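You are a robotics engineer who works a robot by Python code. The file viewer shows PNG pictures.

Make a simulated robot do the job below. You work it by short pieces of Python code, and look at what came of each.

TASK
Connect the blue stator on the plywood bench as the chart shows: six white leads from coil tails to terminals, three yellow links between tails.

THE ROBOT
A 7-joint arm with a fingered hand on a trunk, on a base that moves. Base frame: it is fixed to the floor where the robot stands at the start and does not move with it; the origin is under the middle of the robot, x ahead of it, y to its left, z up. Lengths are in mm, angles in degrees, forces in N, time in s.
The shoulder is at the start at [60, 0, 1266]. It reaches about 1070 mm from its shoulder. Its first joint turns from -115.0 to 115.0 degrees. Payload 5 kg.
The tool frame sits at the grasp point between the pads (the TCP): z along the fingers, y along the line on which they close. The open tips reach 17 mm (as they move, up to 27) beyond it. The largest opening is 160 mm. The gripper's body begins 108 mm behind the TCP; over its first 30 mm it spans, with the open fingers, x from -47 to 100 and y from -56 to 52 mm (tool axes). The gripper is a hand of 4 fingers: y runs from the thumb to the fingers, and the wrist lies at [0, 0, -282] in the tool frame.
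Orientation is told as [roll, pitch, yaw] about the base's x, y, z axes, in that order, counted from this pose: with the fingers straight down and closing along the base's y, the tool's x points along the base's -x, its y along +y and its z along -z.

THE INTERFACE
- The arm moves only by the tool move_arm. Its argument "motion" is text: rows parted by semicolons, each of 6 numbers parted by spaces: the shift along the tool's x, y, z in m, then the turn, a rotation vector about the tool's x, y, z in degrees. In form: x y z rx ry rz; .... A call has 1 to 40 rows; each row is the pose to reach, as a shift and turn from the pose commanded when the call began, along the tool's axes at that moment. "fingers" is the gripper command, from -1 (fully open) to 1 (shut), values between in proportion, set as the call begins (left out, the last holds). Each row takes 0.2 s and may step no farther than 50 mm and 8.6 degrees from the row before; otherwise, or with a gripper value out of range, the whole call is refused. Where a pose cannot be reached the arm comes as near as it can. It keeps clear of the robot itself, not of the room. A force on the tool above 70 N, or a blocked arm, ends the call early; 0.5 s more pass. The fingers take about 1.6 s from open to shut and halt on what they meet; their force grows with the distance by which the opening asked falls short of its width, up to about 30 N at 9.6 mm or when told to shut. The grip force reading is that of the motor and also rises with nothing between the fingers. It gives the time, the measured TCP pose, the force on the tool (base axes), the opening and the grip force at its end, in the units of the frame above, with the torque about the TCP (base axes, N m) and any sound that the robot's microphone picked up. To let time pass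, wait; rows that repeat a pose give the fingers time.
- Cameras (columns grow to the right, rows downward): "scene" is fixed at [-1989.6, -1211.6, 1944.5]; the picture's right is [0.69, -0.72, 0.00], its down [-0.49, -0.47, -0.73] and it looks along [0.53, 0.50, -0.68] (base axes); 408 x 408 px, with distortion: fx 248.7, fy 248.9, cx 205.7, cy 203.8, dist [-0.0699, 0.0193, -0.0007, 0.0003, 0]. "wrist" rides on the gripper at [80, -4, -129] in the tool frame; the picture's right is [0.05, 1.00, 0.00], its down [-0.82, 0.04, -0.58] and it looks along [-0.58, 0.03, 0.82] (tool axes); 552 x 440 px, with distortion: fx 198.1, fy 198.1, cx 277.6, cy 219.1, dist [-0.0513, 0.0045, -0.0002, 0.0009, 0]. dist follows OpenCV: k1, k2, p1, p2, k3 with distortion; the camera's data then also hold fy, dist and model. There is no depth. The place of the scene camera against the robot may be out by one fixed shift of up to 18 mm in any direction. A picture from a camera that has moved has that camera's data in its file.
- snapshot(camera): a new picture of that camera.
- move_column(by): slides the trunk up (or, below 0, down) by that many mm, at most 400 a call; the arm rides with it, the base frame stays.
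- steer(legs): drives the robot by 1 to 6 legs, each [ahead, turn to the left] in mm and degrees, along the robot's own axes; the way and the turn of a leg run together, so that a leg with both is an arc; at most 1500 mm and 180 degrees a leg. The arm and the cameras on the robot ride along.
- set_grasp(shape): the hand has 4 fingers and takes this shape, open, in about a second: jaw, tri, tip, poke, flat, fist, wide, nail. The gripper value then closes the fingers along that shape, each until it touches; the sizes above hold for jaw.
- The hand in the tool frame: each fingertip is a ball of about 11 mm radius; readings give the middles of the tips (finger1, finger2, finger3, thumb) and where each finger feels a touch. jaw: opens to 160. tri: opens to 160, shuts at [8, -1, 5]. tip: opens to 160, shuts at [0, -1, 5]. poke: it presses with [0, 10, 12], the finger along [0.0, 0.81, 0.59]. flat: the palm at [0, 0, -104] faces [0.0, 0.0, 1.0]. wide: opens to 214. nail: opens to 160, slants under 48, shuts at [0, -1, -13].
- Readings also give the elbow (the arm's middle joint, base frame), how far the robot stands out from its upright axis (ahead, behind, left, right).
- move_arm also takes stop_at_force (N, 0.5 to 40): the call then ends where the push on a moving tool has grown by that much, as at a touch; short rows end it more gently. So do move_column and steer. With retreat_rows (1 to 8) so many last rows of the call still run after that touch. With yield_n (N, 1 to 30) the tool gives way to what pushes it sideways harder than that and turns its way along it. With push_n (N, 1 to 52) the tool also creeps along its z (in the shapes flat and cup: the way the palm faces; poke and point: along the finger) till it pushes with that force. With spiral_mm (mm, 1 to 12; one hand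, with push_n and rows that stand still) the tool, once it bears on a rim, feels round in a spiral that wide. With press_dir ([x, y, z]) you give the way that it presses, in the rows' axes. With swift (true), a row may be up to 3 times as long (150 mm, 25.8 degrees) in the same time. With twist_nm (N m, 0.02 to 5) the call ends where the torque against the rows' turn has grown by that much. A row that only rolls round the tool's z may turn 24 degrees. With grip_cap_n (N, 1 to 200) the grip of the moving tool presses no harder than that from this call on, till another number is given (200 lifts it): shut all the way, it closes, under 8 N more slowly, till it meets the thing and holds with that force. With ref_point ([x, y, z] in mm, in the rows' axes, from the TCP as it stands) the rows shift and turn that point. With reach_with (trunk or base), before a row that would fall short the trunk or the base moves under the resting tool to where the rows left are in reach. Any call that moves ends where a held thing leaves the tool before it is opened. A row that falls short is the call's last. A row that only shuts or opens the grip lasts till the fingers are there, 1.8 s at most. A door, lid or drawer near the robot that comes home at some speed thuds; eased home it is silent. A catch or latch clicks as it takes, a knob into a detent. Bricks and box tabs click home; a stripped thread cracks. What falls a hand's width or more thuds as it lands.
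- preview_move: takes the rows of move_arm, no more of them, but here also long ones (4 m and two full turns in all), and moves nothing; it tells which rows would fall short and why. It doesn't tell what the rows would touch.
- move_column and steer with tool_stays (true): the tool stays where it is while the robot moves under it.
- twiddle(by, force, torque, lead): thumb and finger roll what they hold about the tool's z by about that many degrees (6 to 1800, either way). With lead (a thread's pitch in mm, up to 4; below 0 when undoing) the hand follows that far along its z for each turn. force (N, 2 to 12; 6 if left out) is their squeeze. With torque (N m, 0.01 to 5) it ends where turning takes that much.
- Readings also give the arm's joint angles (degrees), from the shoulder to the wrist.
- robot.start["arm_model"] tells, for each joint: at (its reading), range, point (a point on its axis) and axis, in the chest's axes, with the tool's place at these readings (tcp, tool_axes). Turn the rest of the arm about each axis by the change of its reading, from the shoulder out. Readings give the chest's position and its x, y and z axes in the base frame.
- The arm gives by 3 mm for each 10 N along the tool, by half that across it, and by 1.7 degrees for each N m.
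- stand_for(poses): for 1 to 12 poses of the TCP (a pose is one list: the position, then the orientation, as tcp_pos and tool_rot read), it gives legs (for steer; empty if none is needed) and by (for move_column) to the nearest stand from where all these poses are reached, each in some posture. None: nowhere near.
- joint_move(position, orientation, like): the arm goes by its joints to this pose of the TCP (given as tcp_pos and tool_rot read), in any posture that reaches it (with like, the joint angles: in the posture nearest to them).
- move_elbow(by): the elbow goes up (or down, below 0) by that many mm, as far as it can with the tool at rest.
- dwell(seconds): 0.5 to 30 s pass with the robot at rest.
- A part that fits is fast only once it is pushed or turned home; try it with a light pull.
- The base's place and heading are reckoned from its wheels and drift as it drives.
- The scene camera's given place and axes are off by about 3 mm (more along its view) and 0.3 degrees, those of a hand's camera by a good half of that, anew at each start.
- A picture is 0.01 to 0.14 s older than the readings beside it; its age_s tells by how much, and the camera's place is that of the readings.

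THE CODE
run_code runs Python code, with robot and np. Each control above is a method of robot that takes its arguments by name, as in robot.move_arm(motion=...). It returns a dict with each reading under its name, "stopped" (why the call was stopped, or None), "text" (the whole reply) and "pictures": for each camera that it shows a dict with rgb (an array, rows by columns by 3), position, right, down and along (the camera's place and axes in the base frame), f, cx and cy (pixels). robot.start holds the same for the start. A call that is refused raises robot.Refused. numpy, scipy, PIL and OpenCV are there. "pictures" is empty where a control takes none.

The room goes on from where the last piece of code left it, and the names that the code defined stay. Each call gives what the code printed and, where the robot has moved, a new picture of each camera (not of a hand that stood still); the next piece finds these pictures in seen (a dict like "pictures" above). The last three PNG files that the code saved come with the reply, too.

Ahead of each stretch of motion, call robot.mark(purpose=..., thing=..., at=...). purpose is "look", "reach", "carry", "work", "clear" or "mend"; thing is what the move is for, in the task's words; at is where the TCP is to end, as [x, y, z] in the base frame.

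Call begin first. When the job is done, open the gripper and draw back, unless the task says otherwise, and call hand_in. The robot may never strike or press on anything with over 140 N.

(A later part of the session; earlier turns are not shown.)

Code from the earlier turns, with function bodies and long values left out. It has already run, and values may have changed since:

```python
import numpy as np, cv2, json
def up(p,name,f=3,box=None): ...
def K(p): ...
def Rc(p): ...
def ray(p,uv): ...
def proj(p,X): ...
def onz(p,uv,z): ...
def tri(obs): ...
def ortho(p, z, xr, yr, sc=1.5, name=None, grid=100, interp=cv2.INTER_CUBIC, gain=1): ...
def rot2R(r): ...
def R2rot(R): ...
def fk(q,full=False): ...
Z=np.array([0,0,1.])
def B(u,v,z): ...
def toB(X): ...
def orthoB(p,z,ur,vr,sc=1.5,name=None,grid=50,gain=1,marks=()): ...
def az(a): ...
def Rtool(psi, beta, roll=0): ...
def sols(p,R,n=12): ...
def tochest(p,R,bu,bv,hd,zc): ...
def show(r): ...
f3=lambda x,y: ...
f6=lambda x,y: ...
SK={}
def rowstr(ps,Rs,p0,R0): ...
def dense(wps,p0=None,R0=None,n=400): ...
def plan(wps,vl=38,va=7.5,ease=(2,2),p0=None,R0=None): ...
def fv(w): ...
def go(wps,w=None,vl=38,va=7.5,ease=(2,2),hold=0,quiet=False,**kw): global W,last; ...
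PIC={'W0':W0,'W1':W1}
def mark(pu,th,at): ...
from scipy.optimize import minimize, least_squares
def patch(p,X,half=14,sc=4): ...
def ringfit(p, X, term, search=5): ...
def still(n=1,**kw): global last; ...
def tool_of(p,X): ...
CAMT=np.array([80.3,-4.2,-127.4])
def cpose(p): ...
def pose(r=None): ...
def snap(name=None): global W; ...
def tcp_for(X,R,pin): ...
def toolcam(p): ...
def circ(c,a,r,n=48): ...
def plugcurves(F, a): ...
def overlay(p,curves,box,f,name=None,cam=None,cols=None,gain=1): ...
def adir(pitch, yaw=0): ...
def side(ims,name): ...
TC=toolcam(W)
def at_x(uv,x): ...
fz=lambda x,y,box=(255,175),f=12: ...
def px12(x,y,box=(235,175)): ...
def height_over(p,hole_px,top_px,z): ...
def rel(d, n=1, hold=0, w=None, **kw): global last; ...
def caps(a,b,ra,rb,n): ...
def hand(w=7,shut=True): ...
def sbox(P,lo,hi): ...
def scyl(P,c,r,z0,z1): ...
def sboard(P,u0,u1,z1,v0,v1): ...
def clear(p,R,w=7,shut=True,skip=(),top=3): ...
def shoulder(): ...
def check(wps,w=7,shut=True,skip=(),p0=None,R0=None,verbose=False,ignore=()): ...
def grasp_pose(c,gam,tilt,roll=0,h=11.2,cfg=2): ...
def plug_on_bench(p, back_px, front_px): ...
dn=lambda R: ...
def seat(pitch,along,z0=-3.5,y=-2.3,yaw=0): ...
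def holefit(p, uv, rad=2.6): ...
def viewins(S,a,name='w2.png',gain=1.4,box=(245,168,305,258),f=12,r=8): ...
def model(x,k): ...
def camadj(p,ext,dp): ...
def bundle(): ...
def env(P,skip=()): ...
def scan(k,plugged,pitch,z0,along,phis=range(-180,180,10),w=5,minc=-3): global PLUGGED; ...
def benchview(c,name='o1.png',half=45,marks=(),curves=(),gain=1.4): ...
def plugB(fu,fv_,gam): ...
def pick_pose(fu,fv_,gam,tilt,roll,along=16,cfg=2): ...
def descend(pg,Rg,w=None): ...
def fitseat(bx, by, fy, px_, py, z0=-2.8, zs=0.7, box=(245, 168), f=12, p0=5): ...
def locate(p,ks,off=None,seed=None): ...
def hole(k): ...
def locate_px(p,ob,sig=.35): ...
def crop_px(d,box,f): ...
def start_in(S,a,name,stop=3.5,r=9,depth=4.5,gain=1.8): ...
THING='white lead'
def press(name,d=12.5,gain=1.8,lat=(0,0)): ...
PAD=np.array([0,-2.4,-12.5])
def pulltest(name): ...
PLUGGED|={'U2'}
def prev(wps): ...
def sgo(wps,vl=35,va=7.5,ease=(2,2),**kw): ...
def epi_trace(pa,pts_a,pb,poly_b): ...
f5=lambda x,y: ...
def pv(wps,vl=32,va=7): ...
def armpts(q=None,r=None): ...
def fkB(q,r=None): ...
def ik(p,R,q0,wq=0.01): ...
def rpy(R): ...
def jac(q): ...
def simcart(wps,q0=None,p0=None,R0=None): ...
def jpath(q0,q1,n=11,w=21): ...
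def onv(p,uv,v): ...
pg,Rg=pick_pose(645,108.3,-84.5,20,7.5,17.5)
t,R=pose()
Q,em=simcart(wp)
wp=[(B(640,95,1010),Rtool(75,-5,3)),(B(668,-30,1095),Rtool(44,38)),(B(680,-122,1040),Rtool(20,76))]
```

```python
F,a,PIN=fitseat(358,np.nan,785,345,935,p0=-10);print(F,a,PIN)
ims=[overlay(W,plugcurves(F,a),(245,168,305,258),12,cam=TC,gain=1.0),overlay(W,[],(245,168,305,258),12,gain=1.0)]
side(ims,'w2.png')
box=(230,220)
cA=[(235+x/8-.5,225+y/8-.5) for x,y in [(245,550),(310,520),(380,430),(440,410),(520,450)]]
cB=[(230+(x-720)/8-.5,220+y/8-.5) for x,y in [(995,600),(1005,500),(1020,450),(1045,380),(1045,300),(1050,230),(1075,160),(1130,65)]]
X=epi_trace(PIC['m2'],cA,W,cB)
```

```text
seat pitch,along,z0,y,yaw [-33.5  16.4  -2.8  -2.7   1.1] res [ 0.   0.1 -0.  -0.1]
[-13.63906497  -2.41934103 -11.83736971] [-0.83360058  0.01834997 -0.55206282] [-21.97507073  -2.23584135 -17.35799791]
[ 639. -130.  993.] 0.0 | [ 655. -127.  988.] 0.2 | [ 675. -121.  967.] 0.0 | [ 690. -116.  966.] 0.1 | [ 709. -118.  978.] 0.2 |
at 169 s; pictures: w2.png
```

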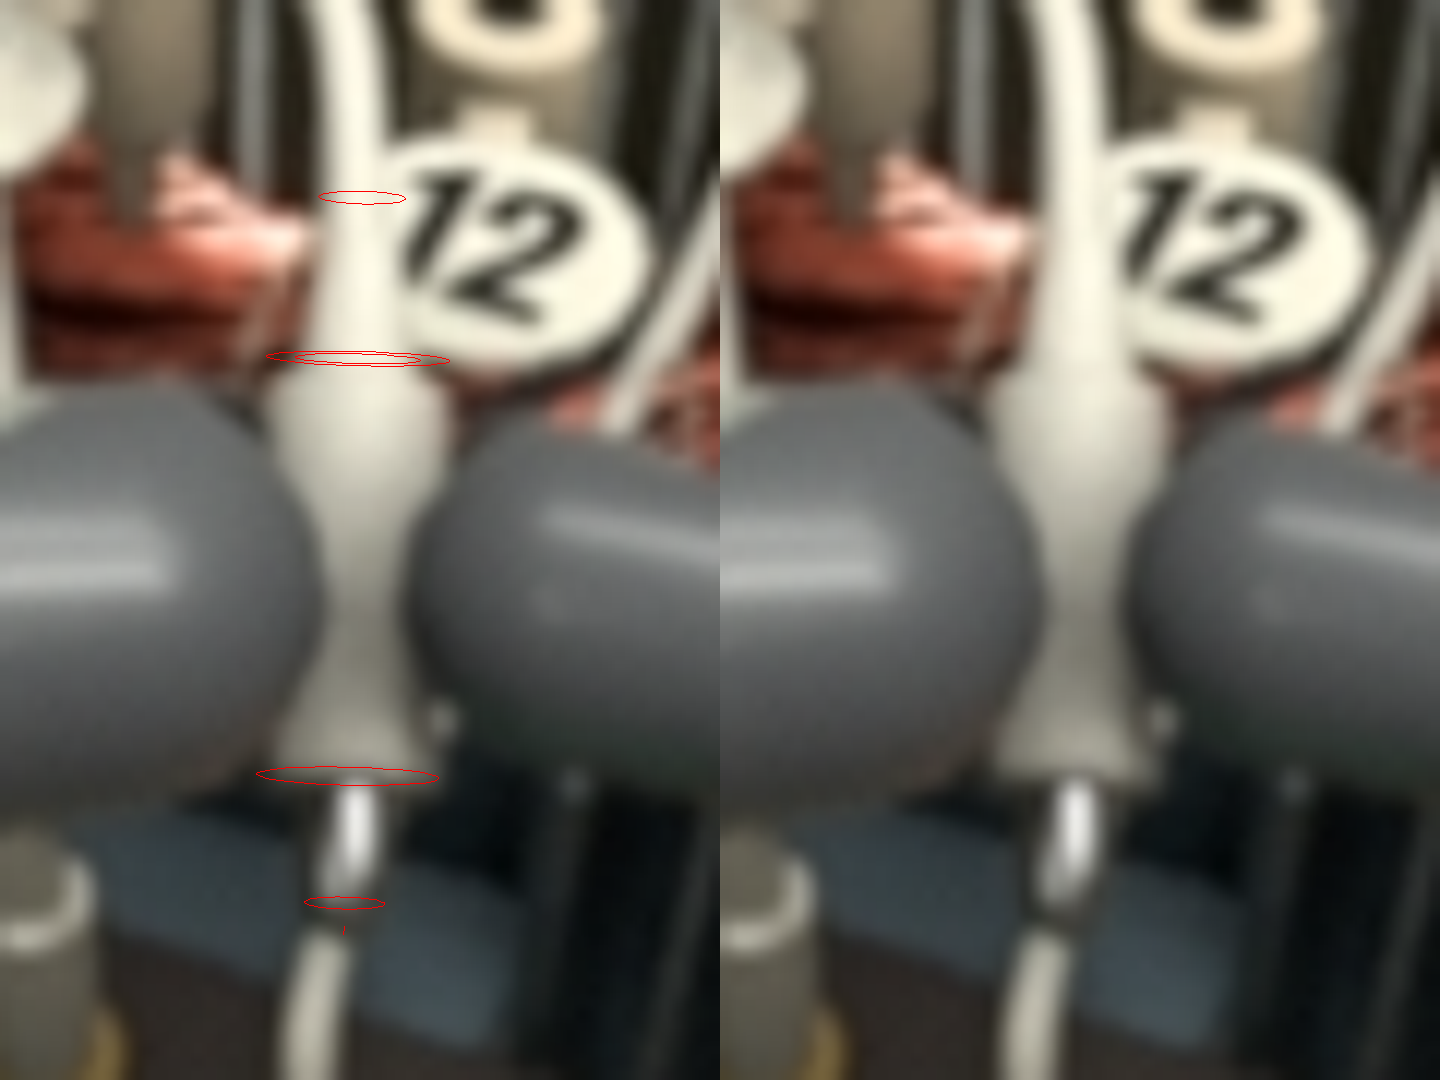

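```python
F,a=seat(-30,16.4,-2.8,-2.7,1.1);PIN=F+10*a
LOC,ob=locate(W,['V2','V1','11','12','10'])
S=hole('V2');print(toB(S))
Rv=Rtool(28,88);ph=tcp_for(S+[0,0,10],Rv,PIN)
wp=[(ph+[0,0,25],Rv),(ph,Rv)];check(wp,3);print(pv(wp))
print(clear(ph-[0,0,12],Rv,3))
mark('carry',THING,ph)
sgo(wp,vl=14,va=4,ease=(1,1),stop_at_force=5)
snap('h3v');up(W,'w1.png',2)
side([viewins(S,a,None,r=9,gain=1.3,box=(245,180,305,270)),overlay(W,[],(245,180,305,270),12,gain=1.3)],'w2.png')
```

```text
shift [ 0.2  1.9 -0.4] [ 0.02 -0.02  0.02] res {'V2': [0.2, 0.0], 'V1': [-0.0, 0.0], '11': [0.0, 0.0], '12': [-0.1, -0.1], '10': [0.0, 0.1]}
[ 685.54337365 -128.12377566  940.93204258]
n 7 wrist dist 383 471 min at 0 [(2.5, 'thumb', 'plugU2', 6), (3.8, 'palm', 'board', 6), (11.8, 'palm', 'box', 6), (16.2, 'thumb', 'plugW1', 6), (16.3, 'f2', 'tags', 3)]
(5, 'every row is in reach')
[(1.5, 'thumb', 'plugU2'), (2.1, 'palm', 'box'), (2.9, 'palm', 'board')]
t 172.5 tcpB [ 702.2 -121.7  971.8] rot [-2.4, 87.9, 176.2] F [-0.1 -0.6  0.2] w 2.9 g 2.8 stop None
  q [83.9, 75.2, 28.7, 117.3, 61.7, 69.1, -113.8] tips [0.4, 10.6, -10.9] [-0.5, -16.1, -14.3]
  rows 7 err [ 0.8  0.5 -1.4] [0.09 0.1  0.1 ]
   ['touch: [-, [-5.6, 3.6, -2.7], -, [-2.6, -8.2, -1.3]]', "joints allow a turn about the tool's z of: [330.0, -100.0]"]
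  snap h3v tcp [ 701.  -122.2  972.4]
hole-pin (bench) [ 0.3  0.1 -9.2] tool [-9.1  0.1  0.6] axis tilt [-0.458 -0.266 -0.848]
at 173 s; pictures: scene, wrist, w1.png, w2.png
```

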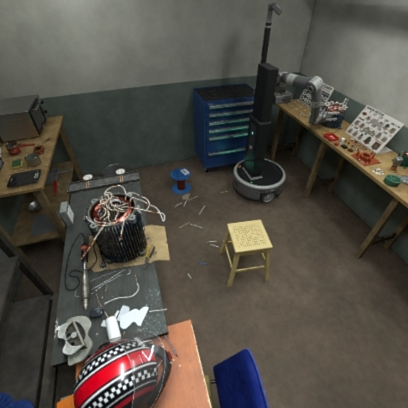

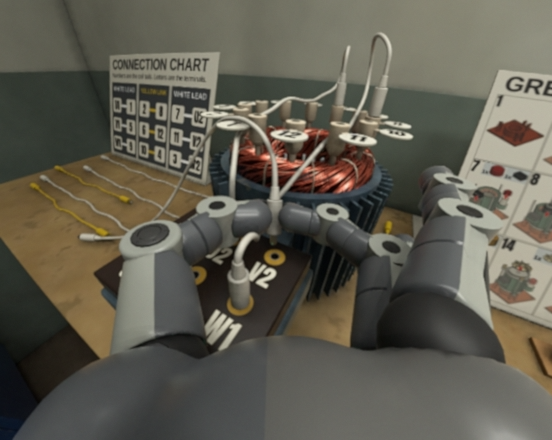

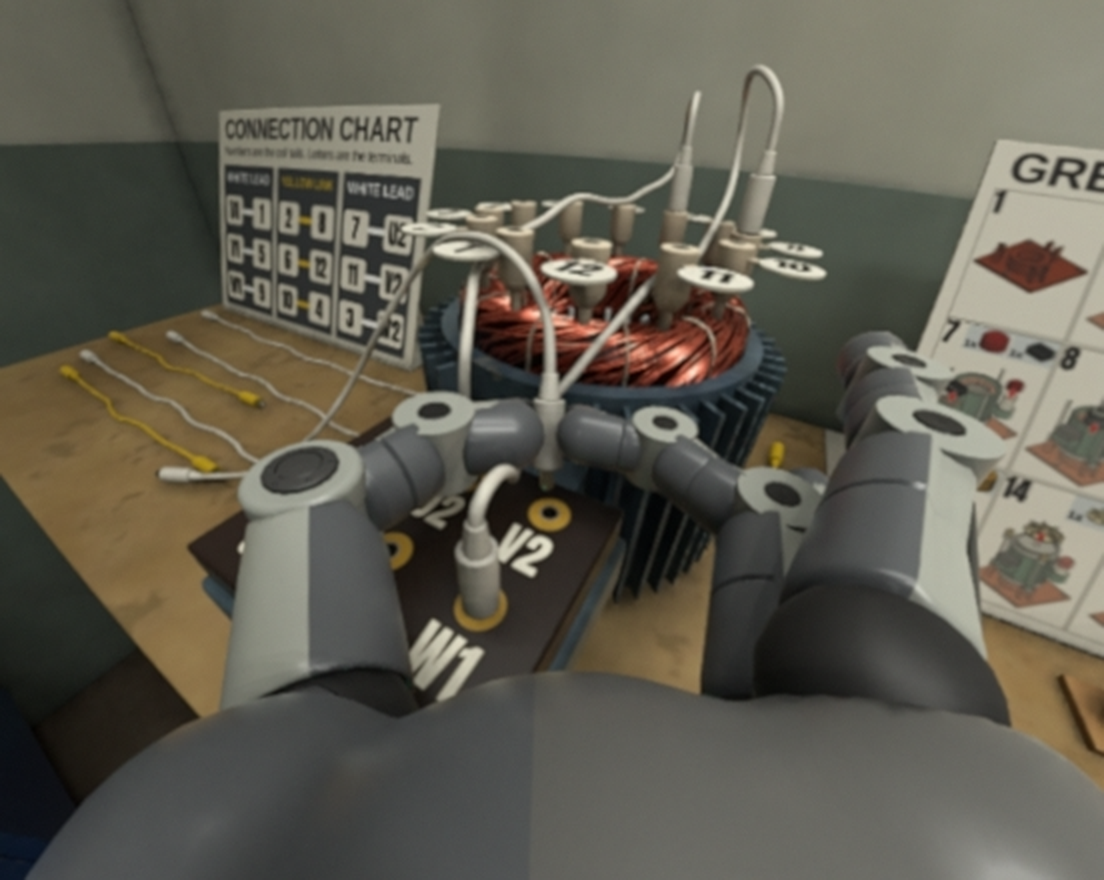

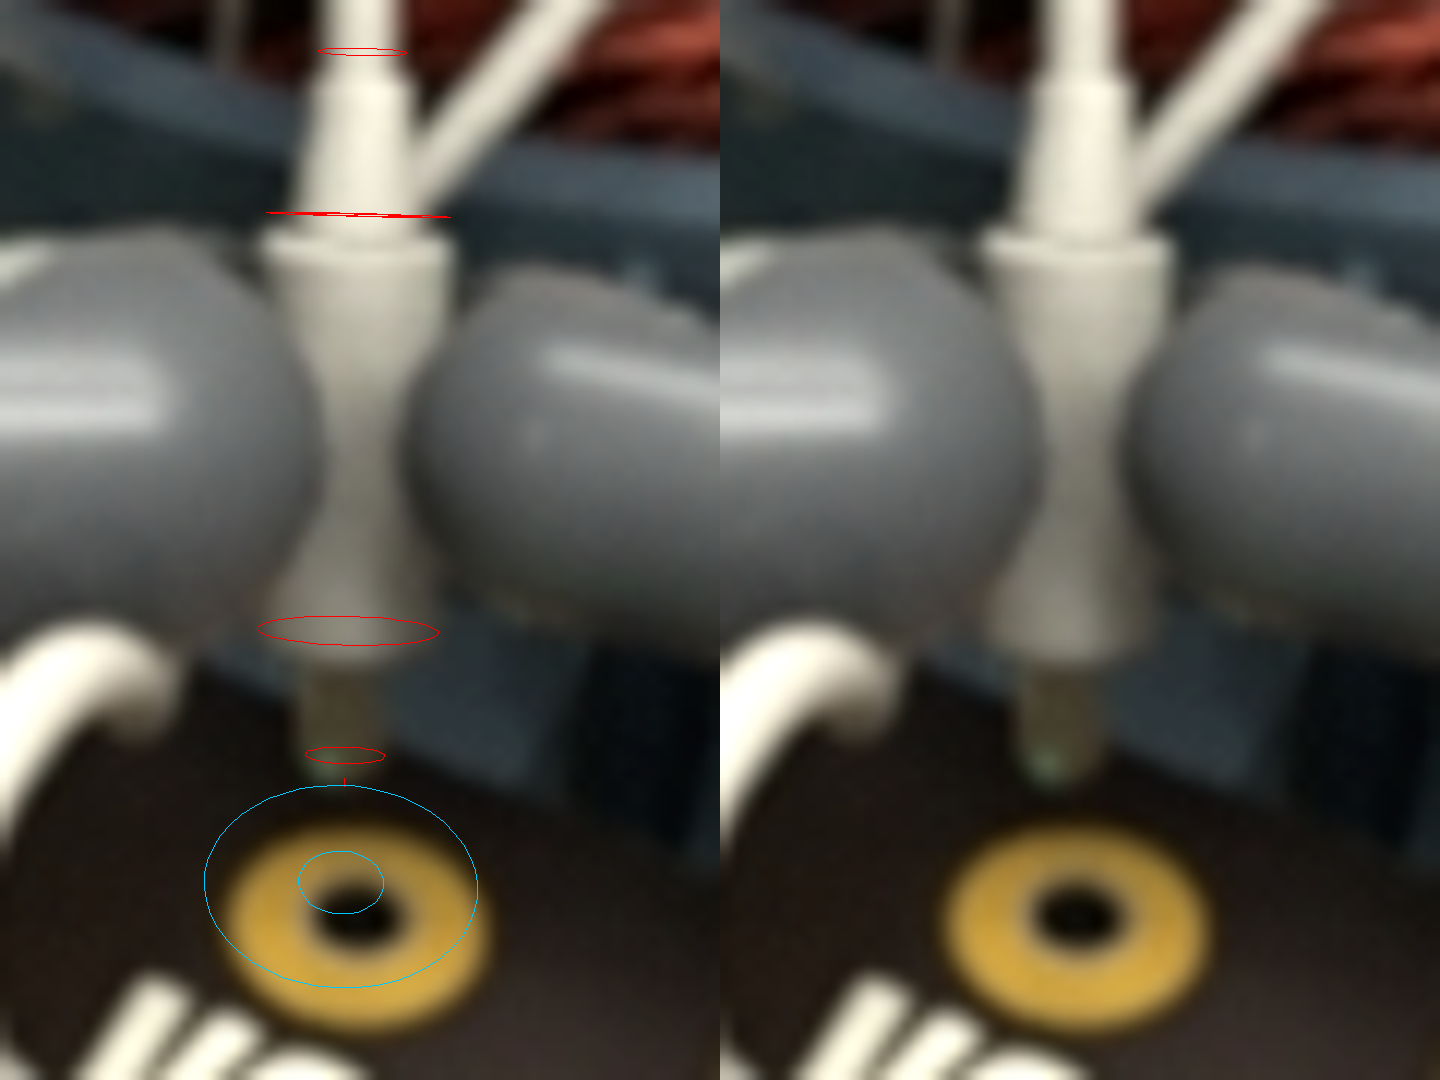

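```python
for p_ in (-25,-18,-10):
    pass
F,a,PIN=fitseat(359,412,809,340,936,p0=-17);print(F,a,PIN)
ob={'V2':np.array(px12(358,915,(245,180)))}
for k,s_ in {'V1':(198.5,275.5)}.items(): pass
print(proj(W,SK['V2']),ob)
LOC=locate_px(W,ob);S=hole('V2');print(toB(S))
ims=[]
for pt in (-24,-17,-10):
    # fix pitch, fit the rest
    def feats(x):
        F_,a_=seat(pt,*x);cv=plugcurves(F_,a_);g=lambda X:(proj(TC,X)-(245,168)+.5)*12
        tipc=F_+a_*7.5;tp=g(tipc);rr=2.5*198.1/np.linalg.norm(tipc-CAMT)*12
        return np.array([g(F_-a_*26)[0],g(cv[1])[:,1].max(),g(cv[0])[:,1].max(),tp[0],tp[1]+rr])
    o=least_squares(lambda x:np.r_[(feats(x)-[359,412,809,340,936])/5,(x[1]+2.8)/.7],[17,-2.8,-2.5,0]);print(pt,o.x.round(1),o.fun.round(1))
    F_,a_=seat(pt,*o.x);print('  pin',(F_+10*a_).round(1));ims.append(overlay(W,plugcurves(F_,a_),(258,180,292,250),15,cam=TC,gain=1.1))
side(ims,'w2.png')
```

```text
seat pitch,along,z0,y,yaw [-18.9  18.2  -2.6  -2.7   0.4] res [ 0.  -0.9  1.8 -0.  -0.9]
[-17.21433661  -2.57949657  -8.50052306] [-0.94611926  0.00747666 -0.32373206] [-26.67552921  -2.50473001 -11.73784366]
[275.24328827 253.9067315 ] {'V2': array([274.33333333, 255.75      ])}
shift [-1.2  0.1 -0.9] [0.01 0.02 0.01] res {'V2': [0.0, -0.0]}
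[ 684.09723432 -130.22181921  940.30668521]
-24 [18.6 -1.9 -2.7  0.2] [ 0.3 -2.8  1.7 -0.3  1.3  1.2]
  pin [-26.1  -2.6 -13.6]
-17 [18.  -2.9 -2.7  0.5] [-0.  -0.1  1.8  0.  -1.8 -0.1]
  pin [-26.8  -2.5 -11.1]
-10 [17.4 -4.2 -2.8  0.6] [-0.2  3.2  1.4  0.2 -5.5 -1.9]
  pin [-27.   -2.5  -8.9]
at 173 s; pictures: w2.png
```

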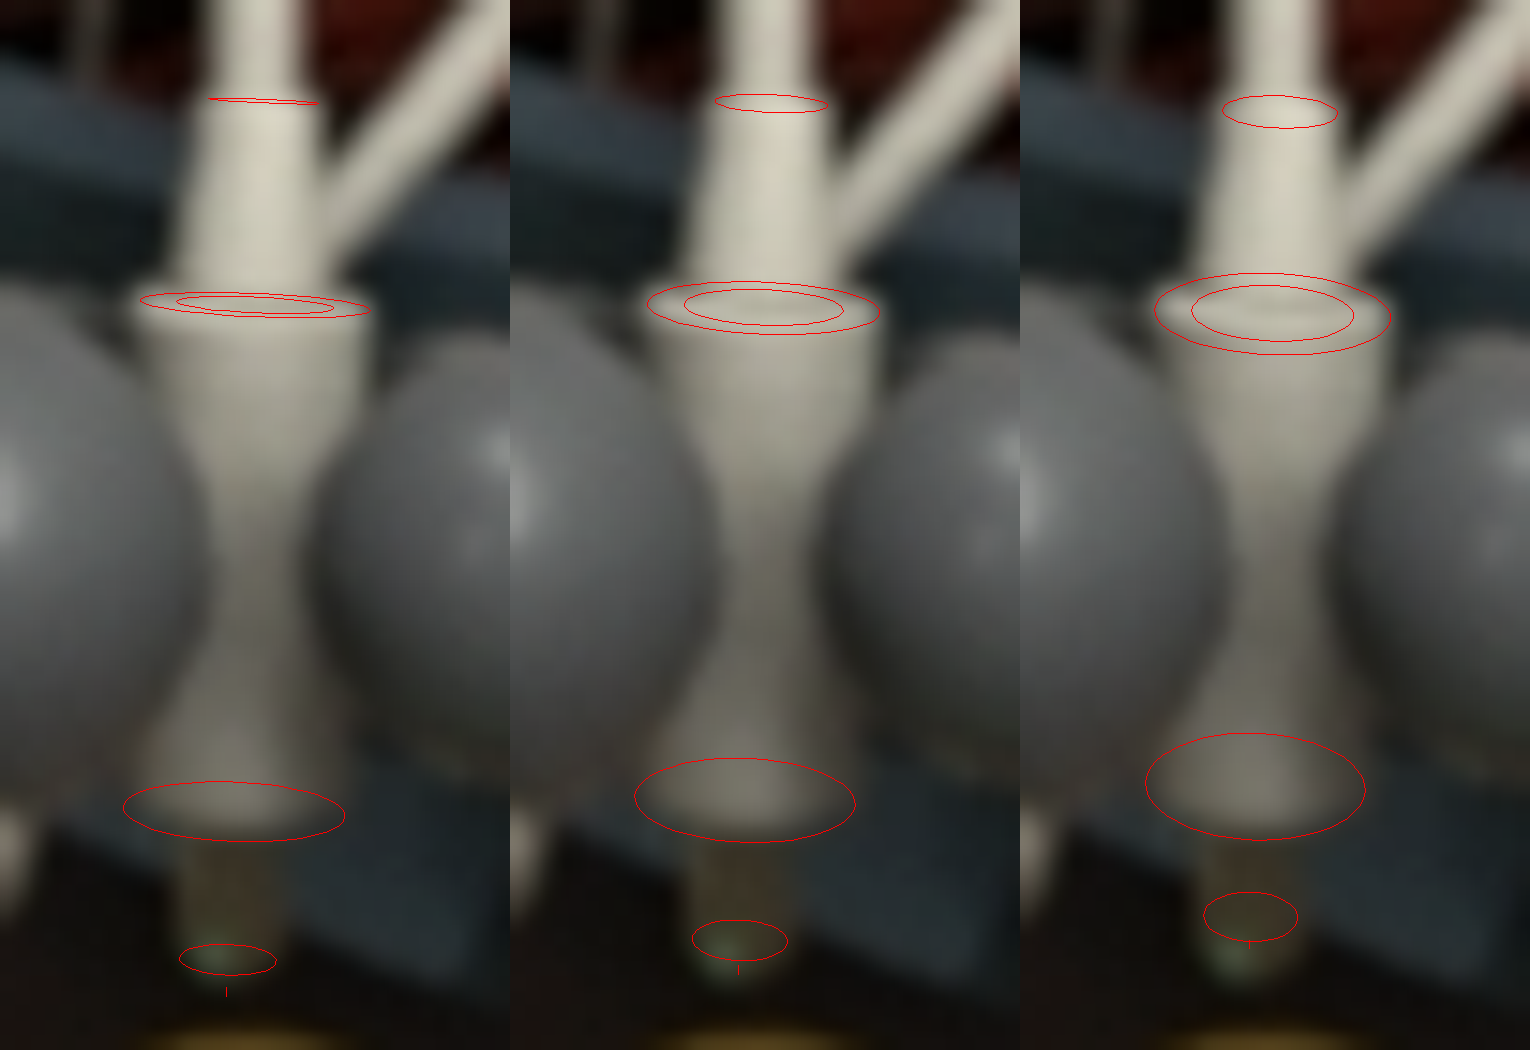

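```python
t,R=pose();TIPC=PIN-2.5*a
S=S+(S-W['position'])/np.linalg.norm(S-W['position'])*(-0.5)
print('pin now',toB(t+R@TIPC-S).round(1))
mark('work',THING,tcp_for(S+[0,0,-10],R,PIN))
go([(tcp_for(S+[0,0,4.5],R,TIPC),R),(tcp_for(S+[0,0,0.0],R,TIPC),R)],vl=2.5,ease=(0,0),stop_at_force=3.5)
snap('i3');side([viewins(S,a,None,r=9,gain=1.3,box=(245,180,305,270)),overlay(W,[],(245,180,305,270),12,gain=1.3)],'w2.png')
```

```text
pin now [5.7 4.9 7.8]
t 174.2 tcpB [ 697.  -126.2  964.4] rot [-3.5, 87.9, 175.3] F [-0.3  0.7  0.2] w 2.8 g 3.3 stop None
  q [84.4, 75.9, 27.9, 116.5, 60.3, 69.7, -113.5] tips [0.4, 10.6, -10.9] [-0.2, -15.9, -12.2]
  rows 6 err [ 1.7  0.8 -0.2] [0.03 0.14 0.05]
   ['touch: [-, [-5.2, 3.5, -1.6], -, [-4.0, -8.0, -1.1]]', "joints allow a turn about the tool's z of: [330.0, -100.0]"]
  snap i3 tcp [ 694.5 -126.1  965.3]
hole-pin (bench) [ 1.7 -0.6  1.6] tool [1.7 1.3 1.1] axis tilt [-0.313 -0.173 -0.934]
at 174 s; pictures: scene, wrist, w2.png
```

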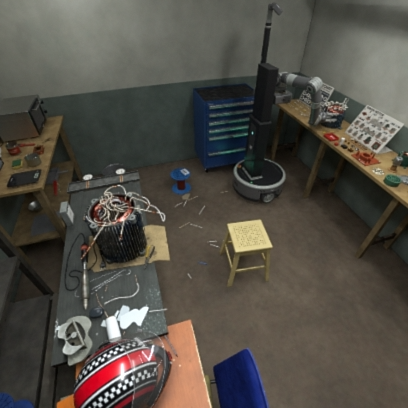

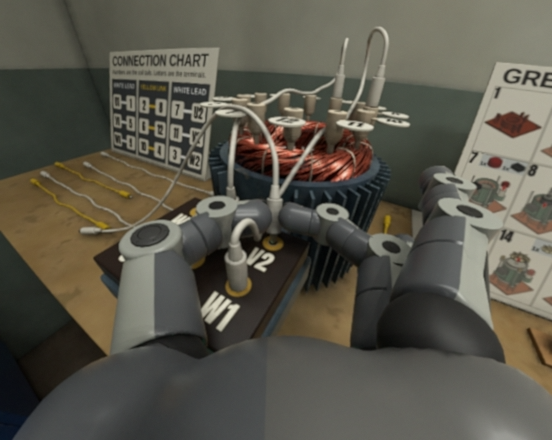

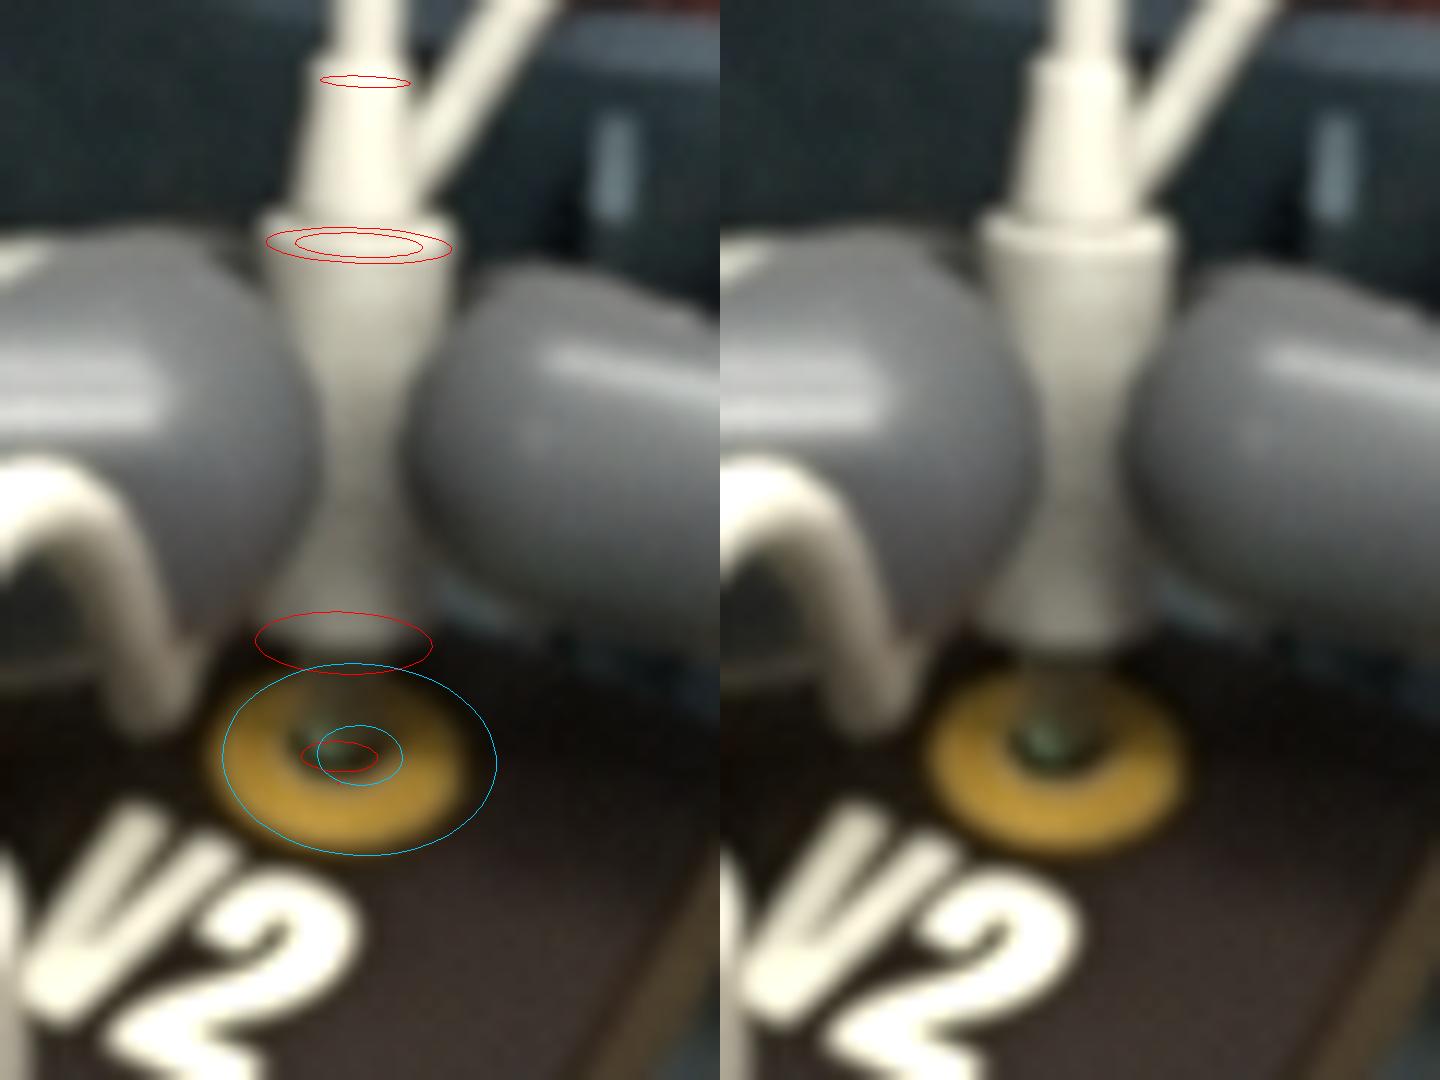

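```python
t,R=pose();G=np.array([0,-2.7,-2.6]);g=t+R@G
Sx=t+R@(PIN-3.2*a)   # pin's round tip, which sits in the hole
print('grip over hole',toB(g-Sx).round(1))
R2=Rtool(28,82);g2=np.r_[Sx[:2],g[2]-1.5]
go([(g2-R2@G,R2)],vl=2.0,va=1.5,ease=(0,0),stop_at_force=5)
snap('i3b');side([overlay(W,[],(245,168,305,258),12,gain=1.3),overlay(W,[],(215,215,275,305),12,gain=1.3)],'w2.png')
```

```text
grip over hole [ 7.8  4.3 23.3]
t 176.0 tcpB [ 689.  -131.8  963.9] rot [0.4, 82.1, 178.8] F [1.2 1.  0.5] w 2.4 g 2.8 stop None
  q [83.4, 70.8, 26.6, 119.5, 64.2, 65.7, -111.9] tips [-0.5, 10.6, -12.3] [-0.2, -15.9, -12.2]
  rows 5 err [ 2.3 -1.4  0.4] [-0.06 -0.1  -0.1 ]
   ['touch: [-, [3.5, 3.9, -2.0], -, [-3.1, -8.0, -1.5]]', "joints allow a turn about the tool's z of: [300.0, -100.0]"]
  snap i3b tcp [ 688.4 -129.8  964. ]
at 176 s; pictures: scene, wrist, w2.png
```

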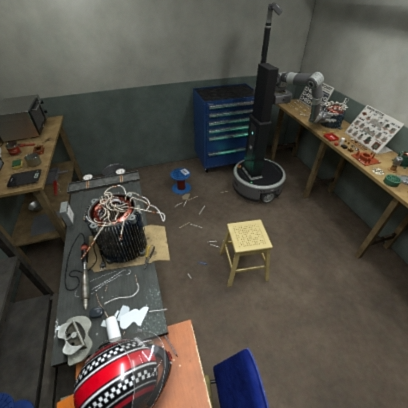

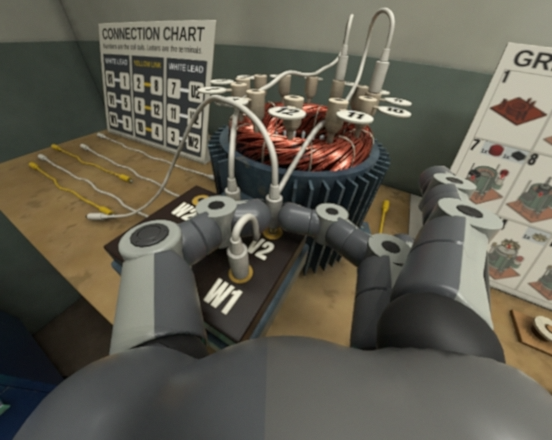

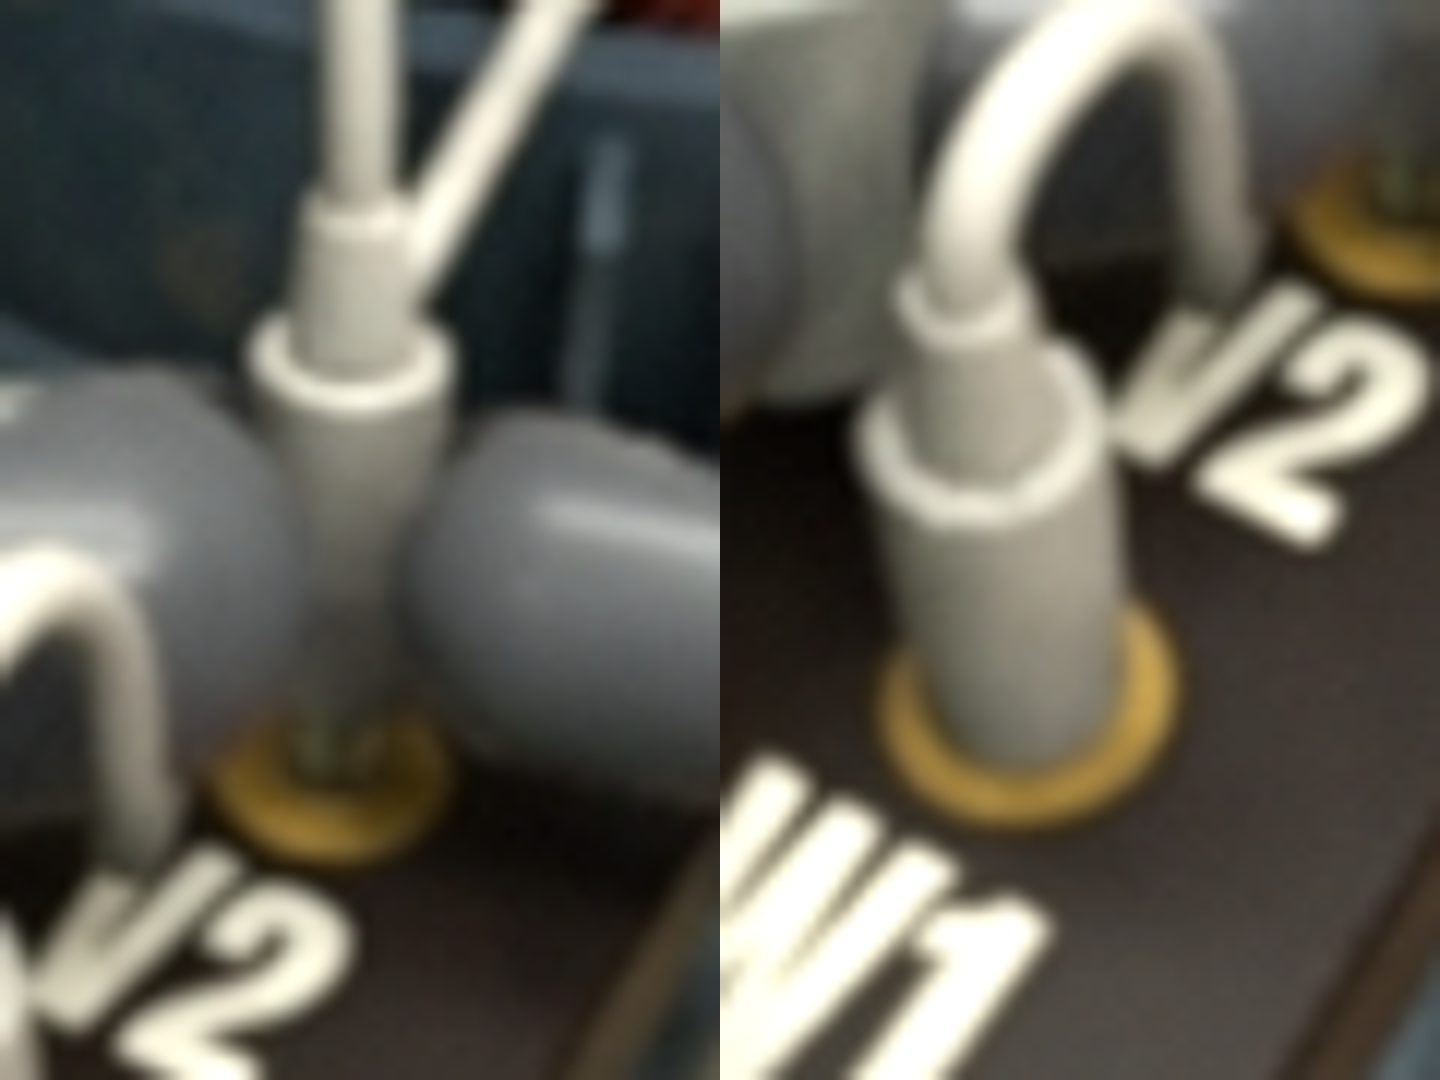

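```python
F,a,PIN=fitseat(350,412,722,333,np.nan,p0=5)
t,R=pose();print('axis',toB(R@a).round(2))
hp=np.array(px12(331,772,(245,168)))
Sx=onz(W,hp,941);print('hole',toB(Sx).round(1),'pin',toB(t+R@PIN).round(1),'grip',toB(t+R@G).round(1))
print('W1 height',height_over(W,px12(1028-720,700,(215,215)),px12(982-720,432,(215,215)),941))
side([overlay(W,plugcurves(F,a),(245,168,305,258),12,cam=TC,gain=1.6),overlay(W,plugcurves(onz(W,px12(1028-720,700,(215,215)),941)+[0,0,.3],-Z),(215,215,275,305),12,gain=1.3)],'w2.png')
```

```text
seat pitch,along,z0,y,yaw [ 9.6 13.  -2.8 -3.4  0.2] res [ 0. -0.  0.  0.]
axis [ 0.03  0.01 -1.  ]
hole [ 684.2 -128.1  941. ] pin [ 685.  -127.8  941.4] grip [ 684.8 -128.6  964.4]
W1 height (np.float64(24.76990237447376), array([ 493.39853467, -426.68415147,  941.        ]))
at 176 s; pictures: w2.png
```

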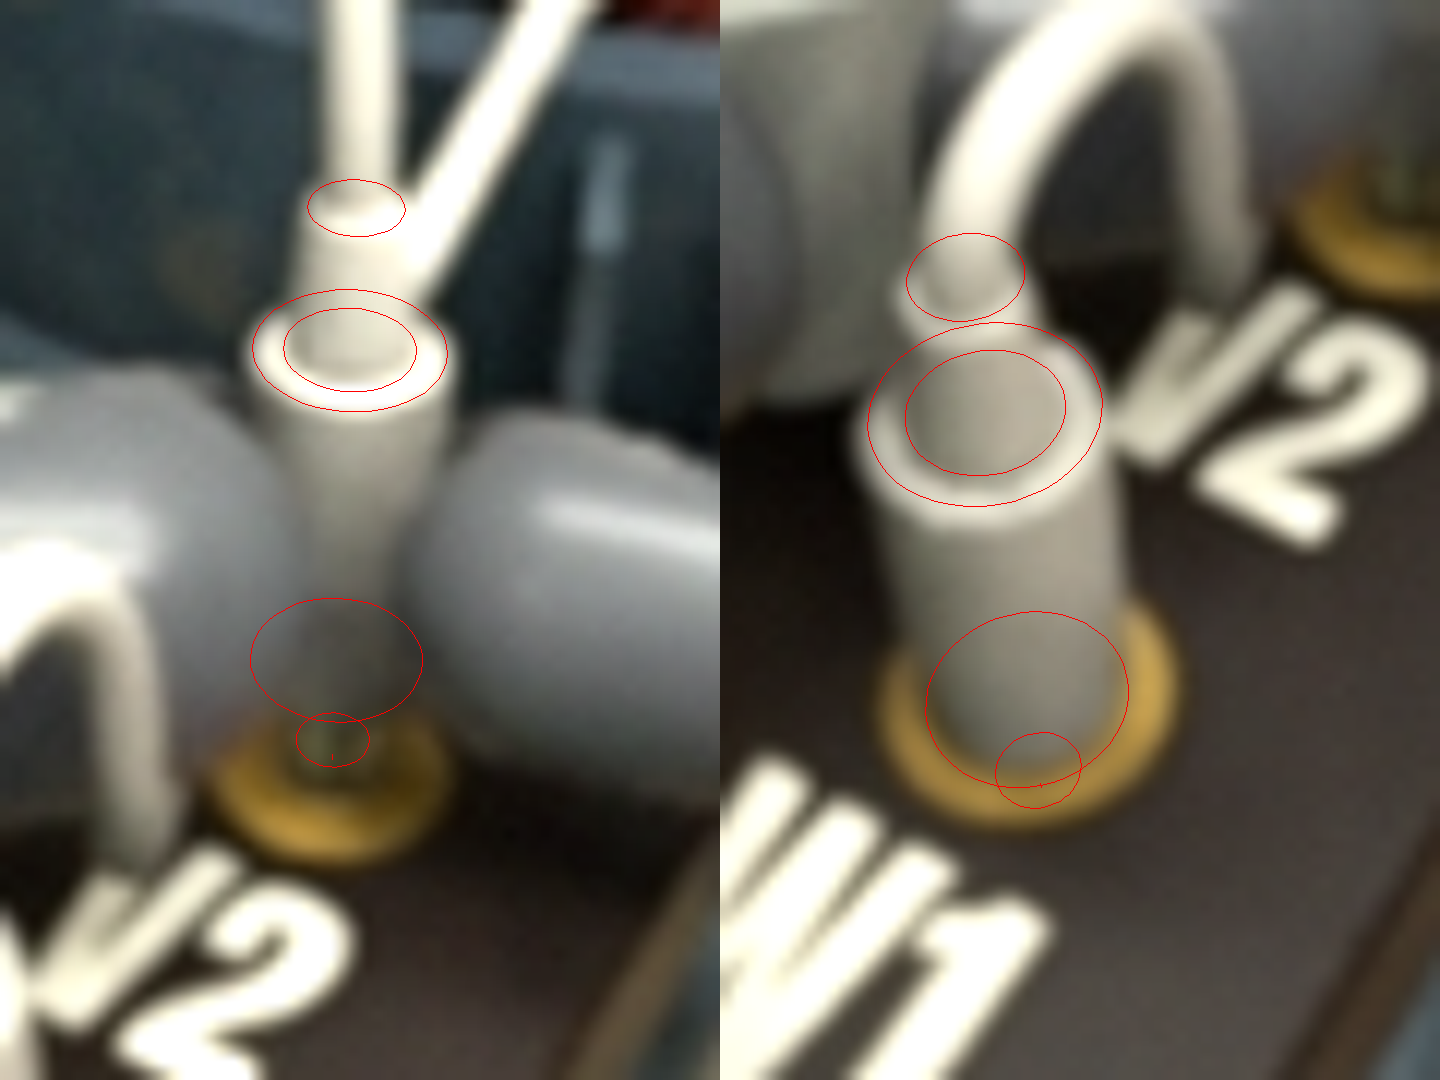

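```python
ok=press('p3',d=13,lat=(-0.6,0));print(ok)
side([overlay(W,[],(245,168,305,258),12,gain=1.6),overlay(W,[],(215,205,275,295),12,gain=1.3)],'w2.png')
```

```text
t 176.8 tcpB [ 689.1 -131.7  963.9] rot [0.4, 82.1, 178.8] F [0.8 0.7 0.8] w 2.1 g 13.7 stop None
  q [83.4, 70.8, 26.6, 119.5, 64.1, 65.7, -111.9] tips [-0.5, 10.6, -12.3] [-0.2, -15.9, -12.2]
   ['touch: [-, [4.7, 4.2, -2.4], -, [1.3, -8.0, -0.5]]']
t 179.1 tcpB [ 685.3 -130.9  952.8] rot [-0.3, 82.1, 178.1] F [-2.5  0.8  5.8] w 0.0 g 5.3 stop None
  q [83.2, 72.3, 26.1, 118.5, 63.7, 65.8, -112.4] tips [0.0, 3.8, -15.0] [0.1, -14.2, -12.4]
   ['mean force: [-2.12, 2.03, 6.24]']
  snap p3 tcp [ 685.  -131.8  953.3]
False
at 179 s; pictures: scene, wrist, w2.png
```

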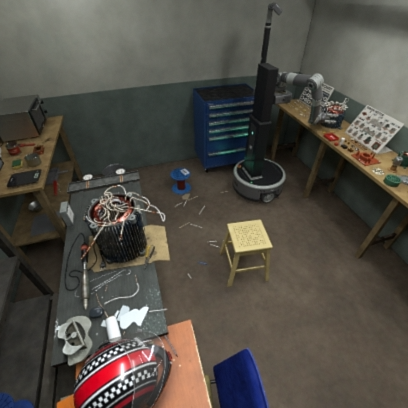

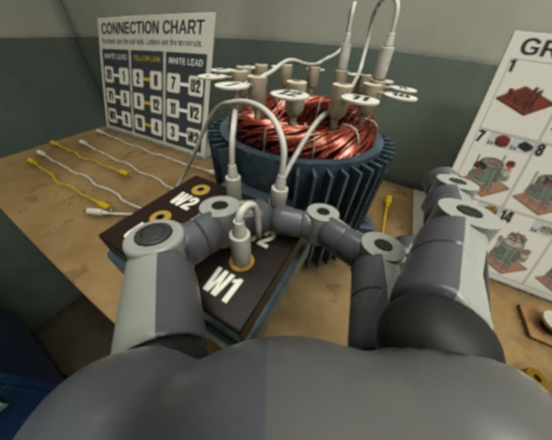

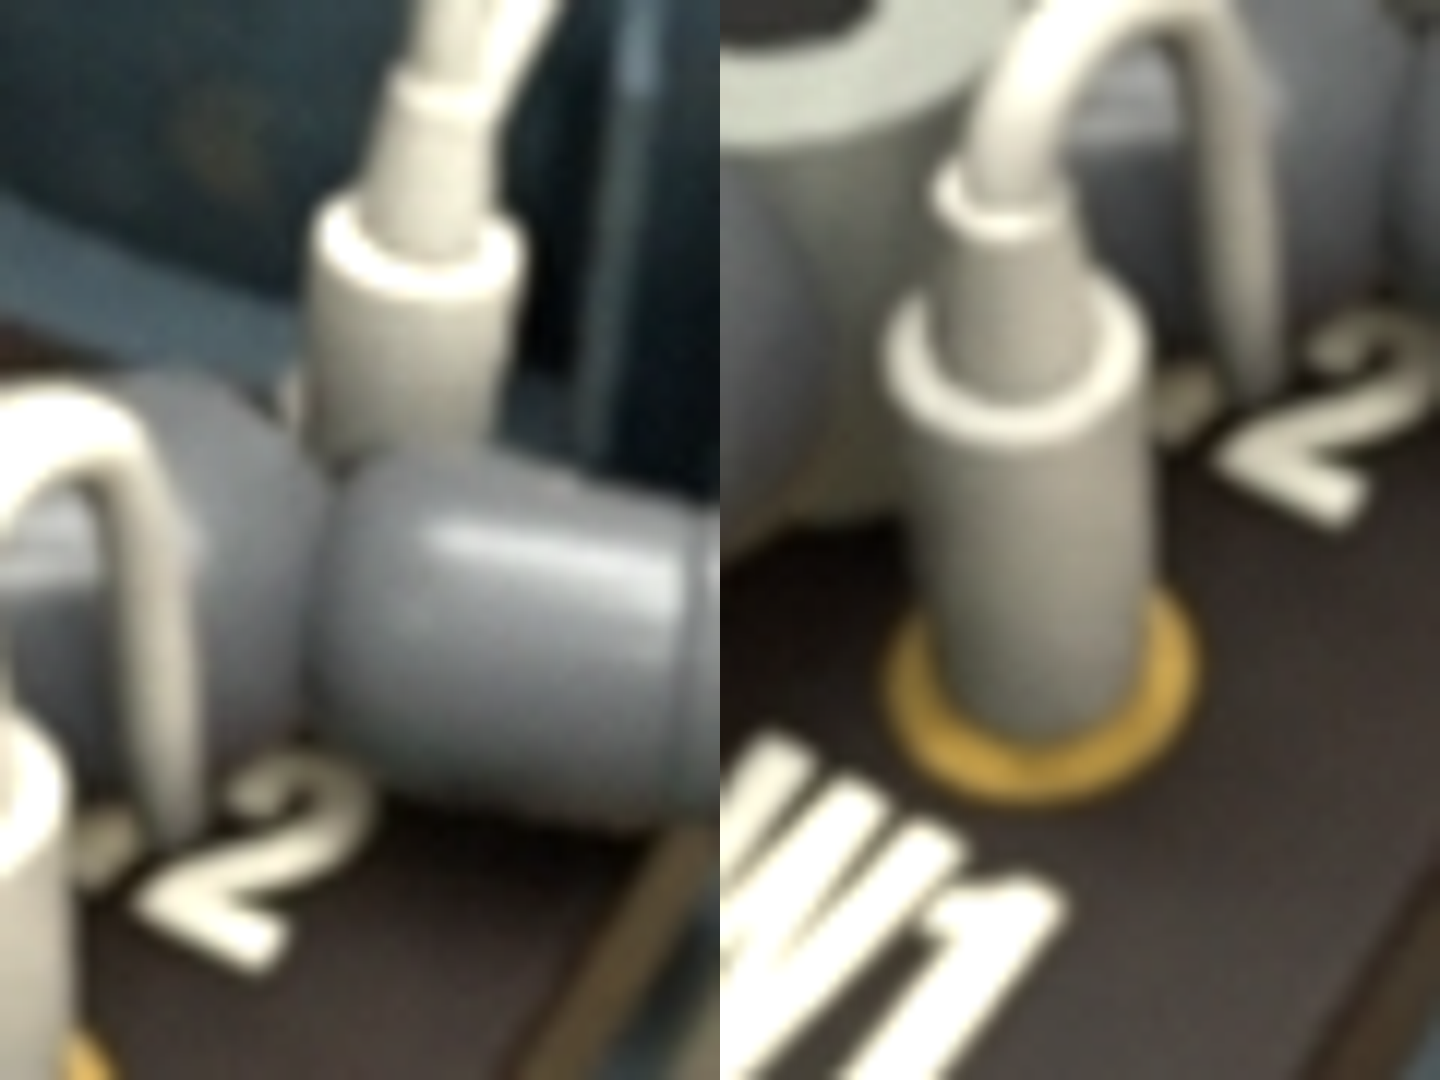

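```python
w1a=onz(PIC['i3b'],px12(1028-720,700,(215,215)),941);w1b=onz(W,px12(1042-720,680,(215,205)),941)
Sv=Sx+(w1b-w1a);print(toB(w1a),toB(w1b),toB(Sv))
d=ray(W,px12(420,240,(245,168)));o=W['position']
for h in (26,28,30,32,34,36):
    X=o+d*(941+h-o[2])/d[2];print(h,toB(X-Sv).round(1),'dist',np.linalg.norm(X-o).round(1),'width px',round(11.4*198.1/np.linalg.norm(X-o)*12))
t,R=pose();print('hole in tool',((Sv-t)@R).round(1))
```

```text
[ 639.54155393 -128.4059186   941.        ] [ 638.75045233 -130.52382275  941.        ] [ 683.4160844  -130.25476039  941.        ]
26 [ 8.9  1.6 26. ] dist 148.7 width px 182
28 [ 6.2  0.3 28. ] dist 145.1 width px 187
30 [ 3.6 -1.  30. ] dist 141.6 width px 191
32 [ 0.9 -2.2 32. ] dist 138.0 width px 196
34 [-1.8 -3.5 34. ] dist 134.4 width px 202
36 [-4.4 -4.8 36. ] dist 130.8 width px 207
hole in tool [-12.2  -2.1   1. ]
at 179 s; pictures: none, as the robot has not moved
```

```python
t,R=pose();R2=Rtool(28,76)
Pp=Sv+B(0.8,-1.5,25);p2=Pp-R2@PAD
print(clear(p2,R2,17,False),clear(p2-[0,0,6],R2,6))
mark('mend',THING,p2)
go([(t+[0,0,8],R),(t+[0,0,12]+az(28)*1,R)],vl=4,ease=(0,0),w=17,quiet=True)
go([(p2,R2)],vl=5,va=3,ease=(0,0),stop_at_force=4)
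snap('rg3');side([overlay(W,[],(245,168,305,258),12,gain=1.5),overlay(W,[],(215,205,275,295),12,gain=1.3)],'w2.png')
```

```text
[(7.8, 'thumb', 'plugU2'), (14.3, 'thumb', 'board'), (15.2, 'thumb', 'plugW1')] [(8.3, 'thumb', 'board'), (8.6, 'thumb', 'plugU2'), (10.9, 'thumb', 'plugW1')]
   ["joints allow a turn about the tool's z of: [300.0, -100.0]"]
t 181.5 tcpB [ 697.2 -127.5  963.7] rot [-0.3, 76.1, 178.3] F [-0.1 -0.2  0.9] w 18.5 g 0.2 stop None
  q [80.3, 65.9, 26.3, 121.9, 70.2, 60.8, -109.9] tips [0.5, 19.6, -11.7] [0.0, -22.2, -13.0]
  rows 3 err [1.1 0.7 0.7] [ 0.07 -0.1   0.09]
   ["joints allow a turn about the tool's z of: [290.0, -120.0]"]
  snap rg3 tcp [ 695.2 -128.2  964.3]
at 182 s; pictures: scene, wrist, w2.png
```

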